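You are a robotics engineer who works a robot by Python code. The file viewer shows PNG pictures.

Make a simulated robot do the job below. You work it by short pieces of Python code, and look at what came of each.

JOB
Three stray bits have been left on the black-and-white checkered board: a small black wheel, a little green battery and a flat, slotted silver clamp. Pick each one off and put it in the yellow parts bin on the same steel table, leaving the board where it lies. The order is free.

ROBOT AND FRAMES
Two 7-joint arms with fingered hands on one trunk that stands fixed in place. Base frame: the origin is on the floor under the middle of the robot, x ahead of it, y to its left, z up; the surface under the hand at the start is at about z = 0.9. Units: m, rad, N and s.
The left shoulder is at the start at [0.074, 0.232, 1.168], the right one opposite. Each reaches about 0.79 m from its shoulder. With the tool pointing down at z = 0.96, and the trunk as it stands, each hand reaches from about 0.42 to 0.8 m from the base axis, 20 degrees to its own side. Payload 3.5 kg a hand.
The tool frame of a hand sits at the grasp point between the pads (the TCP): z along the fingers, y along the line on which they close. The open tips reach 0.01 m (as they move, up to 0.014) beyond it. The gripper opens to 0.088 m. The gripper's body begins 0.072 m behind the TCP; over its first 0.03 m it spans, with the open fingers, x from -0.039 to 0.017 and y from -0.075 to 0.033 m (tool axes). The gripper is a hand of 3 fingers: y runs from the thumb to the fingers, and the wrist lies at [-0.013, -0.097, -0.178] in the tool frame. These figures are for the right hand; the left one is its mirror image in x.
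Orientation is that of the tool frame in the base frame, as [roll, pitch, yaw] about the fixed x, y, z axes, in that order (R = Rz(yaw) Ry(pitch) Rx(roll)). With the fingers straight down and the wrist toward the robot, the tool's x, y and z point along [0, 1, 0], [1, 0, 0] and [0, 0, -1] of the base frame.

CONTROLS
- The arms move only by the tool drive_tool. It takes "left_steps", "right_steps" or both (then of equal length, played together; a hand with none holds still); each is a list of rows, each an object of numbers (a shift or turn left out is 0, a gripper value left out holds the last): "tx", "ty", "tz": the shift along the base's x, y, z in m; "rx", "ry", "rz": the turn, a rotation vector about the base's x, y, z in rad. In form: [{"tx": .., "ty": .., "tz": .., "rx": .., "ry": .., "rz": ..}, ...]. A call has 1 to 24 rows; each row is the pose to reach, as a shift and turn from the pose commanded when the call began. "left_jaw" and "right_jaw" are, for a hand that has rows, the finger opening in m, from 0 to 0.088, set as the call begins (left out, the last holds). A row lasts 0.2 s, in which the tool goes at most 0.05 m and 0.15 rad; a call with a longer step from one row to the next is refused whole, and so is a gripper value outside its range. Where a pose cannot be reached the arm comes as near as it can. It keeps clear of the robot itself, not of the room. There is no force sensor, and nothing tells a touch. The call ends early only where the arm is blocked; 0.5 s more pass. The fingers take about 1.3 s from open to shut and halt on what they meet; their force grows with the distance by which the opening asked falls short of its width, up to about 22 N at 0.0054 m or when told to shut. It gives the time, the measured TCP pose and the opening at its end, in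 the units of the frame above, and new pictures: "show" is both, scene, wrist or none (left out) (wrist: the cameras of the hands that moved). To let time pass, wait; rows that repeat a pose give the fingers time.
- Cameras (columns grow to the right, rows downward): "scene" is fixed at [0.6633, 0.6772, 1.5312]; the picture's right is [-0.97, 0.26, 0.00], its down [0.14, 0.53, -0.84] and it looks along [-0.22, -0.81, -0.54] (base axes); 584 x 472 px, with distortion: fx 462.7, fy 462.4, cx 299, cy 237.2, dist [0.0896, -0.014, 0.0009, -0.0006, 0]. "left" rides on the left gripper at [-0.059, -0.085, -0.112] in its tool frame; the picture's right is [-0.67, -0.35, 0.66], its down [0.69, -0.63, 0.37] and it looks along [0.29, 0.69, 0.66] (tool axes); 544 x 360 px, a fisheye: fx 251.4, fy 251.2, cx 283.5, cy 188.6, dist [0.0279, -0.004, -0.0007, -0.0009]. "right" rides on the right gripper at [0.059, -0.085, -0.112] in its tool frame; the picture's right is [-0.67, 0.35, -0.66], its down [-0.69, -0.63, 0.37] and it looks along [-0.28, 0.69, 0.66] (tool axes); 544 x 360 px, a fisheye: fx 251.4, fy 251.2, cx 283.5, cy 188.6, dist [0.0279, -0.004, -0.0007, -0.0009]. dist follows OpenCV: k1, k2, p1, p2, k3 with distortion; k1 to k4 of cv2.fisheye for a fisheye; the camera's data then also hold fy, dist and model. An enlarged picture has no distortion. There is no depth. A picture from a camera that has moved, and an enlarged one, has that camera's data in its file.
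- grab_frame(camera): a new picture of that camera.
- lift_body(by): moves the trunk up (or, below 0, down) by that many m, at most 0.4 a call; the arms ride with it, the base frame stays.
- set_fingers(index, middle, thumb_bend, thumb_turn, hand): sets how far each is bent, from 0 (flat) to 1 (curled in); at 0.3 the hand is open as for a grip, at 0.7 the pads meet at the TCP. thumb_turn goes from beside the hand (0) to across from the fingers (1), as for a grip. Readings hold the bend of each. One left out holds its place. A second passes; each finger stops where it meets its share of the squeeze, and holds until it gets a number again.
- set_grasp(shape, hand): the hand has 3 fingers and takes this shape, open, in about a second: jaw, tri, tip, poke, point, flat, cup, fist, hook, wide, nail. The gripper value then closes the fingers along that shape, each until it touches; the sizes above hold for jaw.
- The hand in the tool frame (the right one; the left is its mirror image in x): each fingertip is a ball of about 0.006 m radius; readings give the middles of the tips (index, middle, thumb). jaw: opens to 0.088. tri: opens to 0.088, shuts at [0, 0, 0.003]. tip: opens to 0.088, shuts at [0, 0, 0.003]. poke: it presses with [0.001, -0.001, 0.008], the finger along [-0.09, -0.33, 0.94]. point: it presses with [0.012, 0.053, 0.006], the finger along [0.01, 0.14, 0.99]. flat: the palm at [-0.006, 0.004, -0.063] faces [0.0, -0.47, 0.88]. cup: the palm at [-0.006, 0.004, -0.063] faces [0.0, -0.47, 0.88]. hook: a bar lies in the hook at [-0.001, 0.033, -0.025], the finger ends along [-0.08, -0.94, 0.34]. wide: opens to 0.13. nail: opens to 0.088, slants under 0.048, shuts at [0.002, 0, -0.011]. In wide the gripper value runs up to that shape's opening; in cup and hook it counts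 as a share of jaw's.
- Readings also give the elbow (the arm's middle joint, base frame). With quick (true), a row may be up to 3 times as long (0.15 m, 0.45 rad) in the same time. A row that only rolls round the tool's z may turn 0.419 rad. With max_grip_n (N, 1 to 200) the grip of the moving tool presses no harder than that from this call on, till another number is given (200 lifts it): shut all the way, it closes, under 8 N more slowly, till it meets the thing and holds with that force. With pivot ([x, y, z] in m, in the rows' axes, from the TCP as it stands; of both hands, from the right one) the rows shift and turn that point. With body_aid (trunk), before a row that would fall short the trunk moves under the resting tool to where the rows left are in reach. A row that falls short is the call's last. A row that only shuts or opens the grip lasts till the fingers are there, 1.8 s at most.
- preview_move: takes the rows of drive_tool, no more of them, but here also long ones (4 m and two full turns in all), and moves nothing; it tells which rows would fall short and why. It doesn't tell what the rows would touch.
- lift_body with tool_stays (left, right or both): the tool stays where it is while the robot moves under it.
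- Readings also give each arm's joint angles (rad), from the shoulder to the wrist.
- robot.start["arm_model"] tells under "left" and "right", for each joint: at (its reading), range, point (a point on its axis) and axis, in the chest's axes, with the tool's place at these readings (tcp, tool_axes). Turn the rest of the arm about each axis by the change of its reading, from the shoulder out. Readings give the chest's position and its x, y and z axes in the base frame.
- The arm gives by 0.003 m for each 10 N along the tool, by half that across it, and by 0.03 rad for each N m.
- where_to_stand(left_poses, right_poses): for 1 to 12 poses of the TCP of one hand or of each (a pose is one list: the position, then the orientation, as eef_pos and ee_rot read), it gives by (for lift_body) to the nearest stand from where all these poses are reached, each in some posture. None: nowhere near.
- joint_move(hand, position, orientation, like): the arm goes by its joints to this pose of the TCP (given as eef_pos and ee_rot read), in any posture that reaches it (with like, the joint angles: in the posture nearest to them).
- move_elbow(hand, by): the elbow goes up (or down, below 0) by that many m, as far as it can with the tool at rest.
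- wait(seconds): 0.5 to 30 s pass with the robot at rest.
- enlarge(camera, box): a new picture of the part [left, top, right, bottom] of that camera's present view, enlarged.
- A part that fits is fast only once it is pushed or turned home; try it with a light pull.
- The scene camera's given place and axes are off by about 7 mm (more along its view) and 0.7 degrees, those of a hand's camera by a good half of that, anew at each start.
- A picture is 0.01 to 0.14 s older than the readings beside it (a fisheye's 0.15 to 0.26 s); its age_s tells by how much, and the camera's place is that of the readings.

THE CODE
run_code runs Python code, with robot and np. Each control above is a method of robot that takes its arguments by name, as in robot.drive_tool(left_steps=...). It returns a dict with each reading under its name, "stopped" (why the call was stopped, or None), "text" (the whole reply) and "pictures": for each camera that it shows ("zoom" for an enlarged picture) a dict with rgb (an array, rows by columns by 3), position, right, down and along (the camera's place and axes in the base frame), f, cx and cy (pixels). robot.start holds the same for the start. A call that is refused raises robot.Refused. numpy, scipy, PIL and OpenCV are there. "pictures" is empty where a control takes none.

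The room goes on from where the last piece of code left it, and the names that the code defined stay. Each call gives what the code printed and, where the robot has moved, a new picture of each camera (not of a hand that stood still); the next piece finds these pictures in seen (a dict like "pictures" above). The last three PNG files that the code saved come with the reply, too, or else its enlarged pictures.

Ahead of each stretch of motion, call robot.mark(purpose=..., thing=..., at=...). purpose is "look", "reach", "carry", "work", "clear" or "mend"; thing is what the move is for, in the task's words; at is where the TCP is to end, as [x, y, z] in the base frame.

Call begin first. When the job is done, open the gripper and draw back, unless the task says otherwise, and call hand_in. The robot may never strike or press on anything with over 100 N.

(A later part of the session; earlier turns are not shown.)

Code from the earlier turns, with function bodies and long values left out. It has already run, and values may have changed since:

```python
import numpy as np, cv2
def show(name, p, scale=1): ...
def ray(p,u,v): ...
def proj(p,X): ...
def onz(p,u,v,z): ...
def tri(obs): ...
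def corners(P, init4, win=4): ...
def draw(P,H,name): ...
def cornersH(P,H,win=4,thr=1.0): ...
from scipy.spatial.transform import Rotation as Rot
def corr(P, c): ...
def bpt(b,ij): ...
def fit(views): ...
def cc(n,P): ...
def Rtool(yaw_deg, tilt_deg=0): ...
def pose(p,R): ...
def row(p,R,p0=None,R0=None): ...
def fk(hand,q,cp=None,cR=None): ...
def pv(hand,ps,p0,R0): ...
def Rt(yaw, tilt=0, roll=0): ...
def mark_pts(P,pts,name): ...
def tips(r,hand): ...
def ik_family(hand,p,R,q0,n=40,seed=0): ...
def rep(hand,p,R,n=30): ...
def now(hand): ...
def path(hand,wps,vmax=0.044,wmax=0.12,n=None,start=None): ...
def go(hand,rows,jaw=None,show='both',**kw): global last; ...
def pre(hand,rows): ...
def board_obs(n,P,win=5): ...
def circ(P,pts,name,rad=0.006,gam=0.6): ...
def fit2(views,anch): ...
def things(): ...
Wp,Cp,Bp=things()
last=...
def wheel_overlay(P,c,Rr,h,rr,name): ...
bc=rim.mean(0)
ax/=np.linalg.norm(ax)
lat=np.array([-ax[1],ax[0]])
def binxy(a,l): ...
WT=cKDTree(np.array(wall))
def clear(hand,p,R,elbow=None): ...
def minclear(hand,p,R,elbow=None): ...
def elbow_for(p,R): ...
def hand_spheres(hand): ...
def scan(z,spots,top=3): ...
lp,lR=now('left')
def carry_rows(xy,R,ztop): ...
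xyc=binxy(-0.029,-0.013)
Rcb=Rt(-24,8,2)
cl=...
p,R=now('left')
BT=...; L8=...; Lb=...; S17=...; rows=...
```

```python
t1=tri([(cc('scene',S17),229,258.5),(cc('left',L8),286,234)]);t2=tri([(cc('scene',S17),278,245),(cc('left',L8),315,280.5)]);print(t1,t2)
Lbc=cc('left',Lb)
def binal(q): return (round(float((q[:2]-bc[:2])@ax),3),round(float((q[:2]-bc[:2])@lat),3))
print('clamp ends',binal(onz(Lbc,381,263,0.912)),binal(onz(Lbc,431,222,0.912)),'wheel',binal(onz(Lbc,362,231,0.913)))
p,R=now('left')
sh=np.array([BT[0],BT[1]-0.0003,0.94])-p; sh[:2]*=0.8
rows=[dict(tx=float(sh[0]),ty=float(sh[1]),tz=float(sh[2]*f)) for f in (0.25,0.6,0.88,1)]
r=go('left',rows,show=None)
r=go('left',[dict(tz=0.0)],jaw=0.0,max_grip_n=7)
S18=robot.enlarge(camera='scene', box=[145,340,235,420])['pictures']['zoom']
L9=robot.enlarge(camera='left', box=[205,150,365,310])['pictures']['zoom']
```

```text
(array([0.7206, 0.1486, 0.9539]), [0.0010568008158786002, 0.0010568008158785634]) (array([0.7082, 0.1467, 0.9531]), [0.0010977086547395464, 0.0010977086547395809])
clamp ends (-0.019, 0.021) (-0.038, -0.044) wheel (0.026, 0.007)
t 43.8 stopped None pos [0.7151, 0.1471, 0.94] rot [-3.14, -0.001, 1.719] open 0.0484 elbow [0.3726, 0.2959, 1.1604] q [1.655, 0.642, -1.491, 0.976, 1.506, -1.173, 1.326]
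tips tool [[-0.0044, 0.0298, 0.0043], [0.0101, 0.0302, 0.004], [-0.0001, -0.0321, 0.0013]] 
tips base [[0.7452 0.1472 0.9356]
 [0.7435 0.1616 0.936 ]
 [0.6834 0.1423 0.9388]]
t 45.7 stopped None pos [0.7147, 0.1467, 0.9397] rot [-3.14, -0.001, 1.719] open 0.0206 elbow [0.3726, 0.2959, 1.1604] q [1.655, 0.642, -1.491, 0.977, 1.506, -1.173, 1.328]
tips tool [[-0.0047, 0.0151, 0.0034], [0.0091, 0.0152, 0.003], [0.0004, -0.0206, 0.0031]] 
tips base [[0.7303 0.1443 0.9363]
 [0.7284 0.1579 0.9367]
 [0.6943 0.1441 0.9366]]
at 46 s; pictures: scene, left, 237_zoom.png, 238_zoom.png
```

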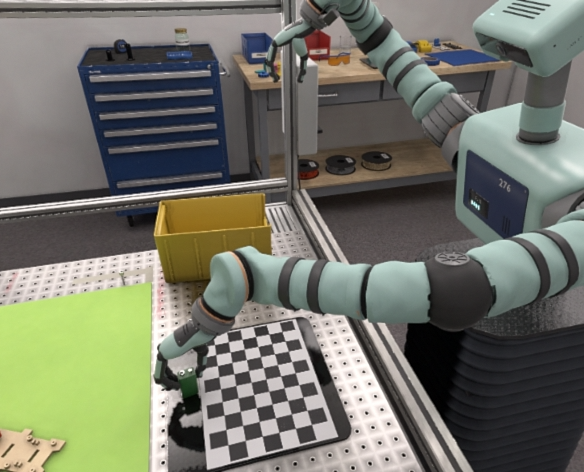

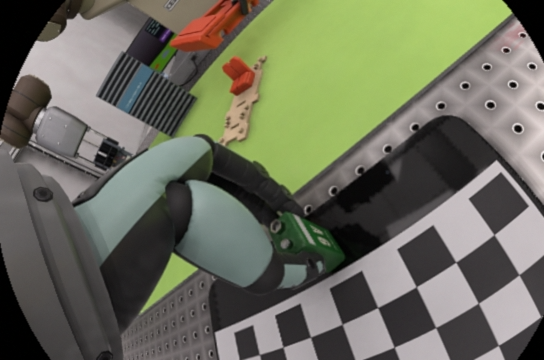

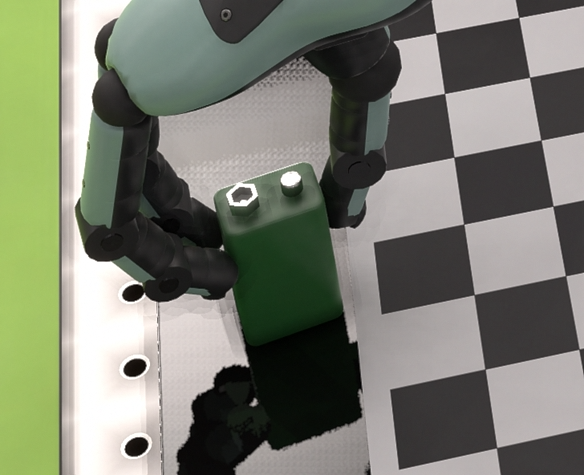

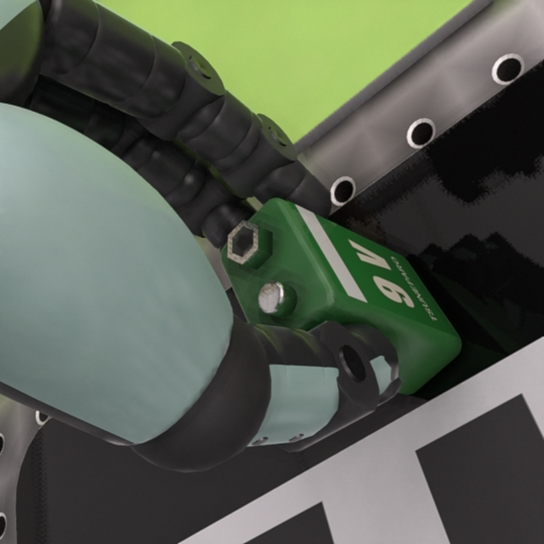

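```python
lp,lR=now('left')
res=[]
for a,l in [(-0.052,0.012),(-0.054,0.005),(-0.057,-0.002)]:
    for yaw in (-15,-20,-25,-30):
        for tilt in (0,2):
            for roll in (-2,0,2):
                p=[*binxy(a,l),0.939];R=Rt(yaw,tilt,roll); e,d=elbow_for(p,R)
                if d<0.586: res.append((minclear('left',p,R,e),a,l,yaw,tilt,roll,round(float(d),3)))
res.sort(key=lambda x:(-x[0],abs(x[5])+x[4]))
def brow(xy,R):
    return path('left',[(lp+[-0.001,-0.002,0.035],lR),([0.67,0.04,1.06],Rt(0)),([0.61,-0.09,1.087],Rt(-15)),([xy[0]-0.002,xy[1]+0.018,1.078],R),([xy[0],xy[1]+0.003,1.0],R)],vmax=0.036)
pick=None
for x in res[:20]:
    xy=binxy(x[1],x[2]);R=Rt(*x[3:6]); rows=brow(xy,R)
    t=robot.preview_move(left_steps=rows+[row([*xy,z],R,lp,lR) for z in (0.97,0.938)])['text'].split('\n')[0]
    print(x,len(rows),t[:120])
    if t.startswith('every'): pick=x; break
if pick:
    xyb,Rbb=xy,R
    P_=[lp+np.array([q['tx'],q['ty'],q['tz']]) for q in rows]
    cb=[round(float(WT.query(q-[0,0,0.028])[0]-0.017),3) for q in P_]; print('battery foot clear',cb)
    cl=[min(clear('left',lp+np.array([q['tx'],q['ty'],q['tz']]),Rot.from_rotvec([q['rx'],q['ry'],q['rz']])*lR).values()) for q in rows]; print(cl)
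    if min(cb)>0.012 and min(cl)>0.012:
        robot.mark(purpose='carry',thing='little green battery',at=[float(xyb[0]),float(xyb[1]),0.939])
        r=go('left',rows)
        L10=robot.enlarge(camera='left', box=[215,140,415,330])['pictures']['zoom']
```

```text
(0.016, -0.054, 0.005, -20, 0, 2, 0.574) 16 every row is in reach
battery foot clear [0.281, 0.274, 0.251, 0.224, 0.195, 0.164, 0.134, 0.104, 0.075, 0.047, 0.023, 0.017, 0.035, 0.041, 0.041, 0.039]
[0.198, 0.203, 0.197, 0.189, 0.181, 0.173, 0.144, 0.116, 0.09, 0.068, 0.055, 0.052, 0.059, 0.049, 0.047, 0.036]
t 50.0 stopped None pos [0.5714, -0.2046, 1.0012] rot [-3.141, -0.029, 1.216] open 0.0204 elbow [0.3387, 0.0887, 1.1979] q [1.941, -0.003, -1.442, 0.78, 1.637, -1.288, 1.304]
tips tool [[-0.0047, 0.0151, 0.0034], [0.0083, 0.0157, 0.0041], [0.0004, -0.0206, 0.0031]] 
tips base [[ 0.584  -0.2142  0.9977]
 [ 0.589  -0.2022  0.9973]
 [ 0.5523 -0.197   0.9981]]
at 50 s; pictures: scene, left, 242_zoom.png
```

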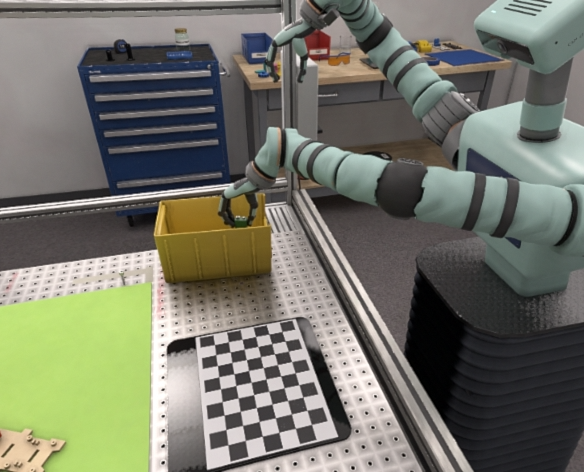

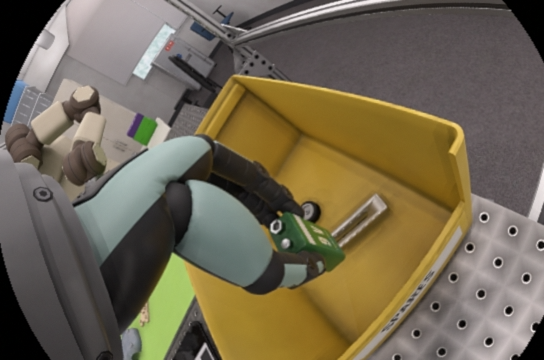

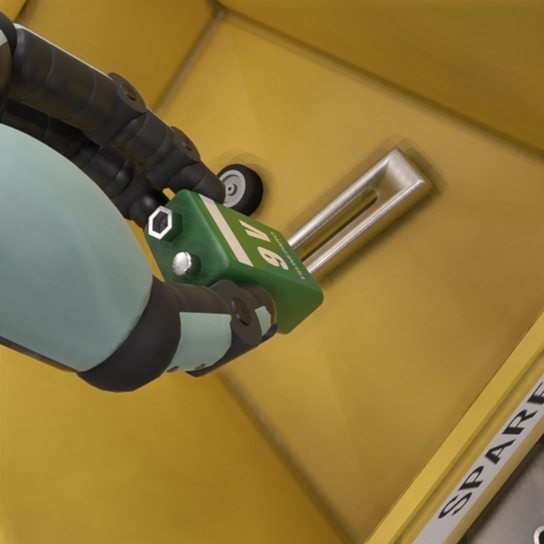

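```python
Lx=cc('left',L10)
edge=np.array([onz(Lx,u,v,0.904) for u,v in [(433,190),(312,276)]]); d=edge[1,:2]-edge[0,:2]; d/=np.linalg.norm(d); nrm=np.array([-d[1],d[0]])
cen=xyb+Rbb.apply([0.002,-0.0027,0.034])[:2]
gap=abs((cen-edge[0,:2])@nrm)-0.0135; print('edge',edge,'gap',gap)
if gap>0.004:
    rows=path('left',[([xyb[0],xyb[1],0.965],Rbb),([xyb[0],xyb[1],0.939],Rbb)],vmax=0.015)
    r=go('left',rows)
    L11=robot.enlarge(camera='left', box=[235,160,415,330])['pictures']['zoom']
    R16=robot.enlarge(camera='right', box=[55,100,185,240])['pictures']['zoom']
```

```text
edge [[ 0.5742 -0.2509  0.904 ]
 [ 0.5987 -0.2     0.904 ]] gap 0.011942034729113494
t 51.6 stopped None pos [0.5713, -0.2016, 0.94] rot [-3.138, -0.04, 1.225] open 0.0204 elbow [0.3407, 0.0854, 1.1616] q [1.843, -0.052, -1.497, 0.754, 1.531, -1.208, 1.33]
tips tool [[-0.0047, 0.0151, 0.0034], [0.0083, 0.0157, 0.0041], [0.0004, -0.0206, 0.0031]] 
tips base [[ 0.5839 -0.211   0.9364]
 [ 0.5889 -0.199   0.9362]
 [ 0.5521 -0.1941  0.937 ]]
at 52 s; pictures: scene, left, 245_zoom.png, 246_zoom.png
```

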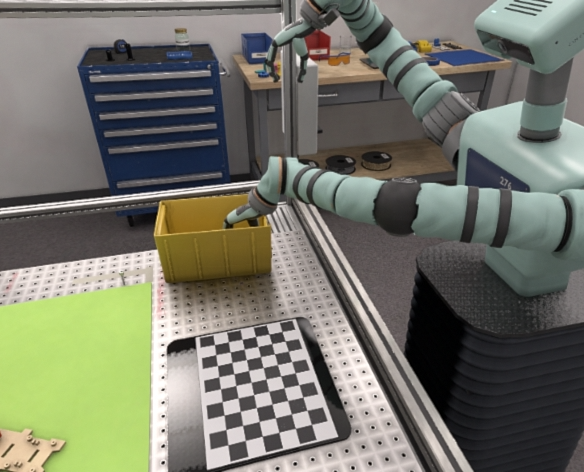

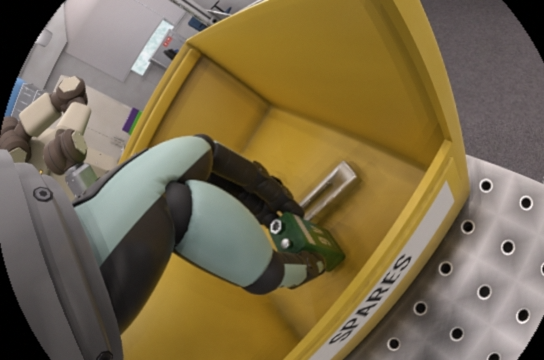

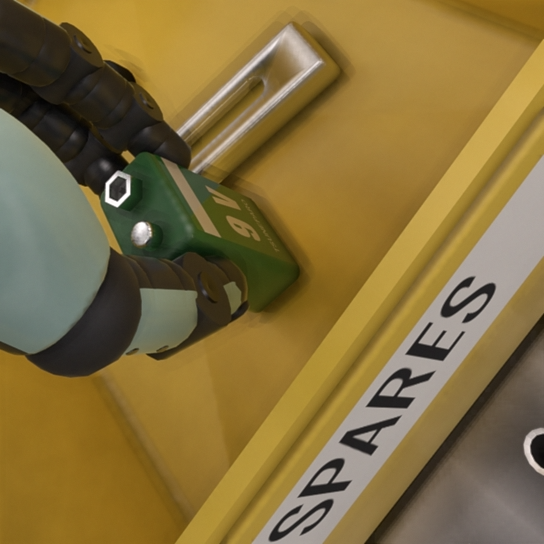

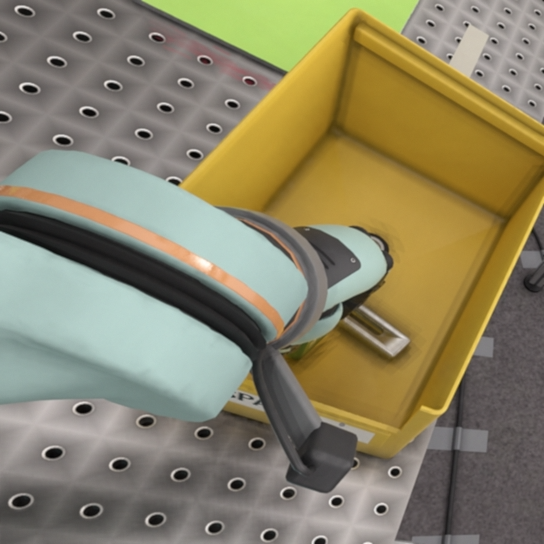

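```python
r=go('left',[dict(tz=-0.002)],show=None)
p,R=now('left')
end=[0.50,0.10,1.17]
rows=[dict(tz=0.0),dict(tz=0.006)]+path('left',[(p+[0,0,0.05],R),(p+[0,0.008,0.115],R),([0.555,-0.10,1.12],Rt(-15)),(end,Rt(-5))],start=(p,R))
print([min(clear('left',p+np.array([q.get('tx',0),q.get('ty',0),q['tz']]),R).values()) for q in rows[:8]])
if pre('left',rows):
    robot.mark(purpose='clear',thing='little green battery',at=end)
    r=go('left',rows,jaw=0.044)
    Rz_=robot.enlarge(camera='right', box=[55,70,210,240])['pictures']['zoom']
    Sz=robot.enlarge(camera='scene', box=[150,300,370,472])['pictures']['zoom']
    Sb=robot.enlarge(camera='scene', box=[140,170,300,300])['pictures']['zoom']
    board_obs('scene',Sz,5)
```

```text
t 52.0 stopped None pos [0.5714, -0.2018, 0.9374] rot [-3.14, -0.04, 1.223] open 0.0205 elbow [0.3383, 0.0857, 1.1603] q [1.84, -0.058, -1.496, 0.742, 1.529, -1.204, 1.319]
tips tool [[-0.0047, 0.0151, 0.0034], [0.0093, 0.0153, 0.0034], [0.0004, -0.0206, 0.0031]] 
tips base [[ 0.584  -0.2112  0.9338]
 [ 0.589  -0.1981  0.9344]
 [ 0.5522 -0.1943  0.9344]]
[0.013, 0.015, 0.019, 0.036, 0.045, 0.053, 0.068, 0.086]
14 every row is in reach
t 57.0 stopped None pos [0.5002, 0.0988, 1.167] rot [3.139, 0.003, 1.481] open 0.0434 elbow [0.2925, 0.3816, 1.3163] q [2.114, 1.107, -1.382, 1.897, 2.007, -1.656, 1.707]
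tips tool [[-0.0054, 0.0273, 0.0029], [0.0102, 0.0278, 0.003], [-0.0009, -0.0288, 0.0031]] 
tips base [[0.5269 0.091  1.1642]
 [0.5288 0.1065 1.164 ]
 [0.4714 0.1005 1.1638]]
scene corners 54 mean shift [0.0134 0.0039]
at 57 s; pictures: scene, left, 251_zoom.png, 252_zoom.png, 253_zoom.png
```

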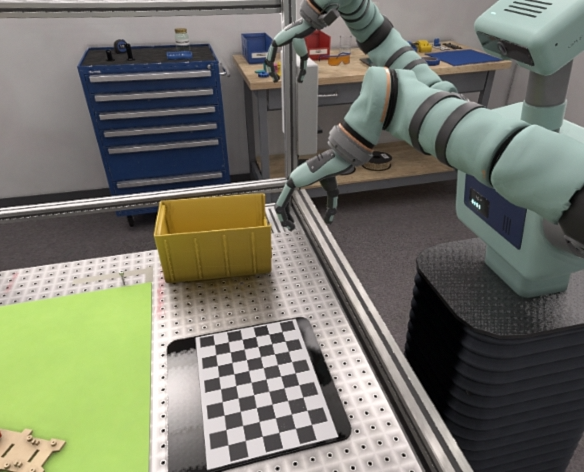

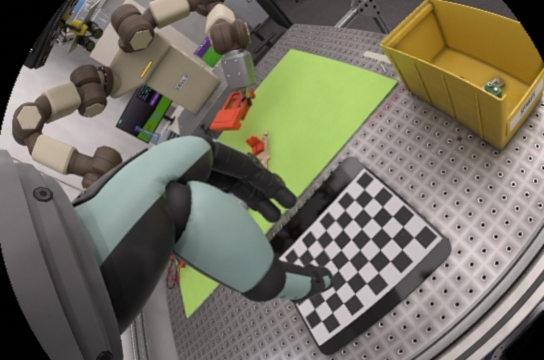

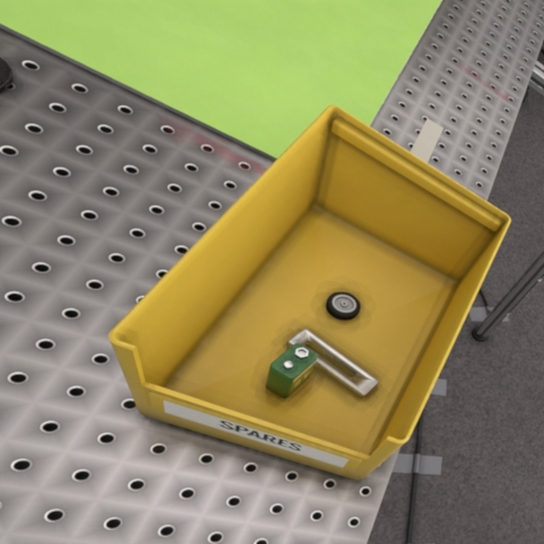

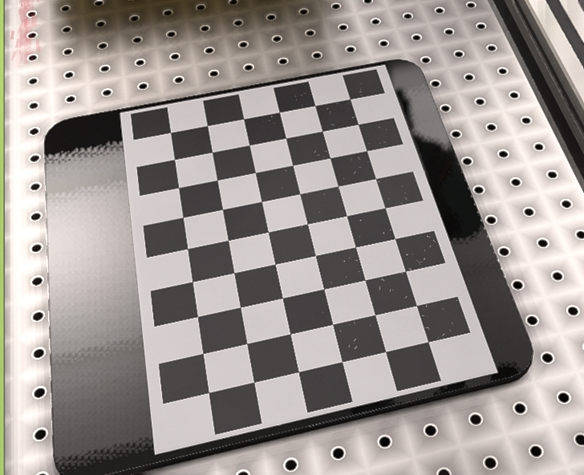

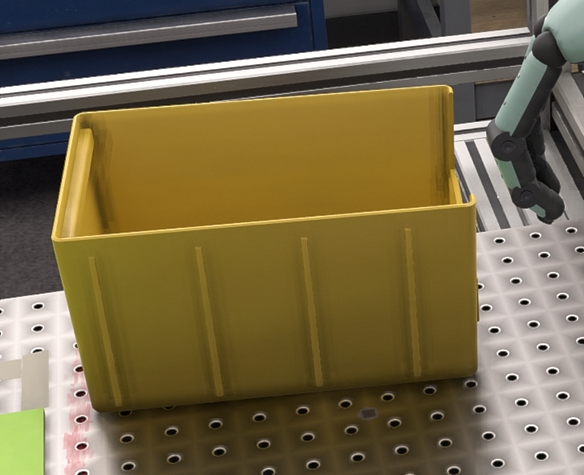

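Request:
hand_in()

```text
Handed in.
```

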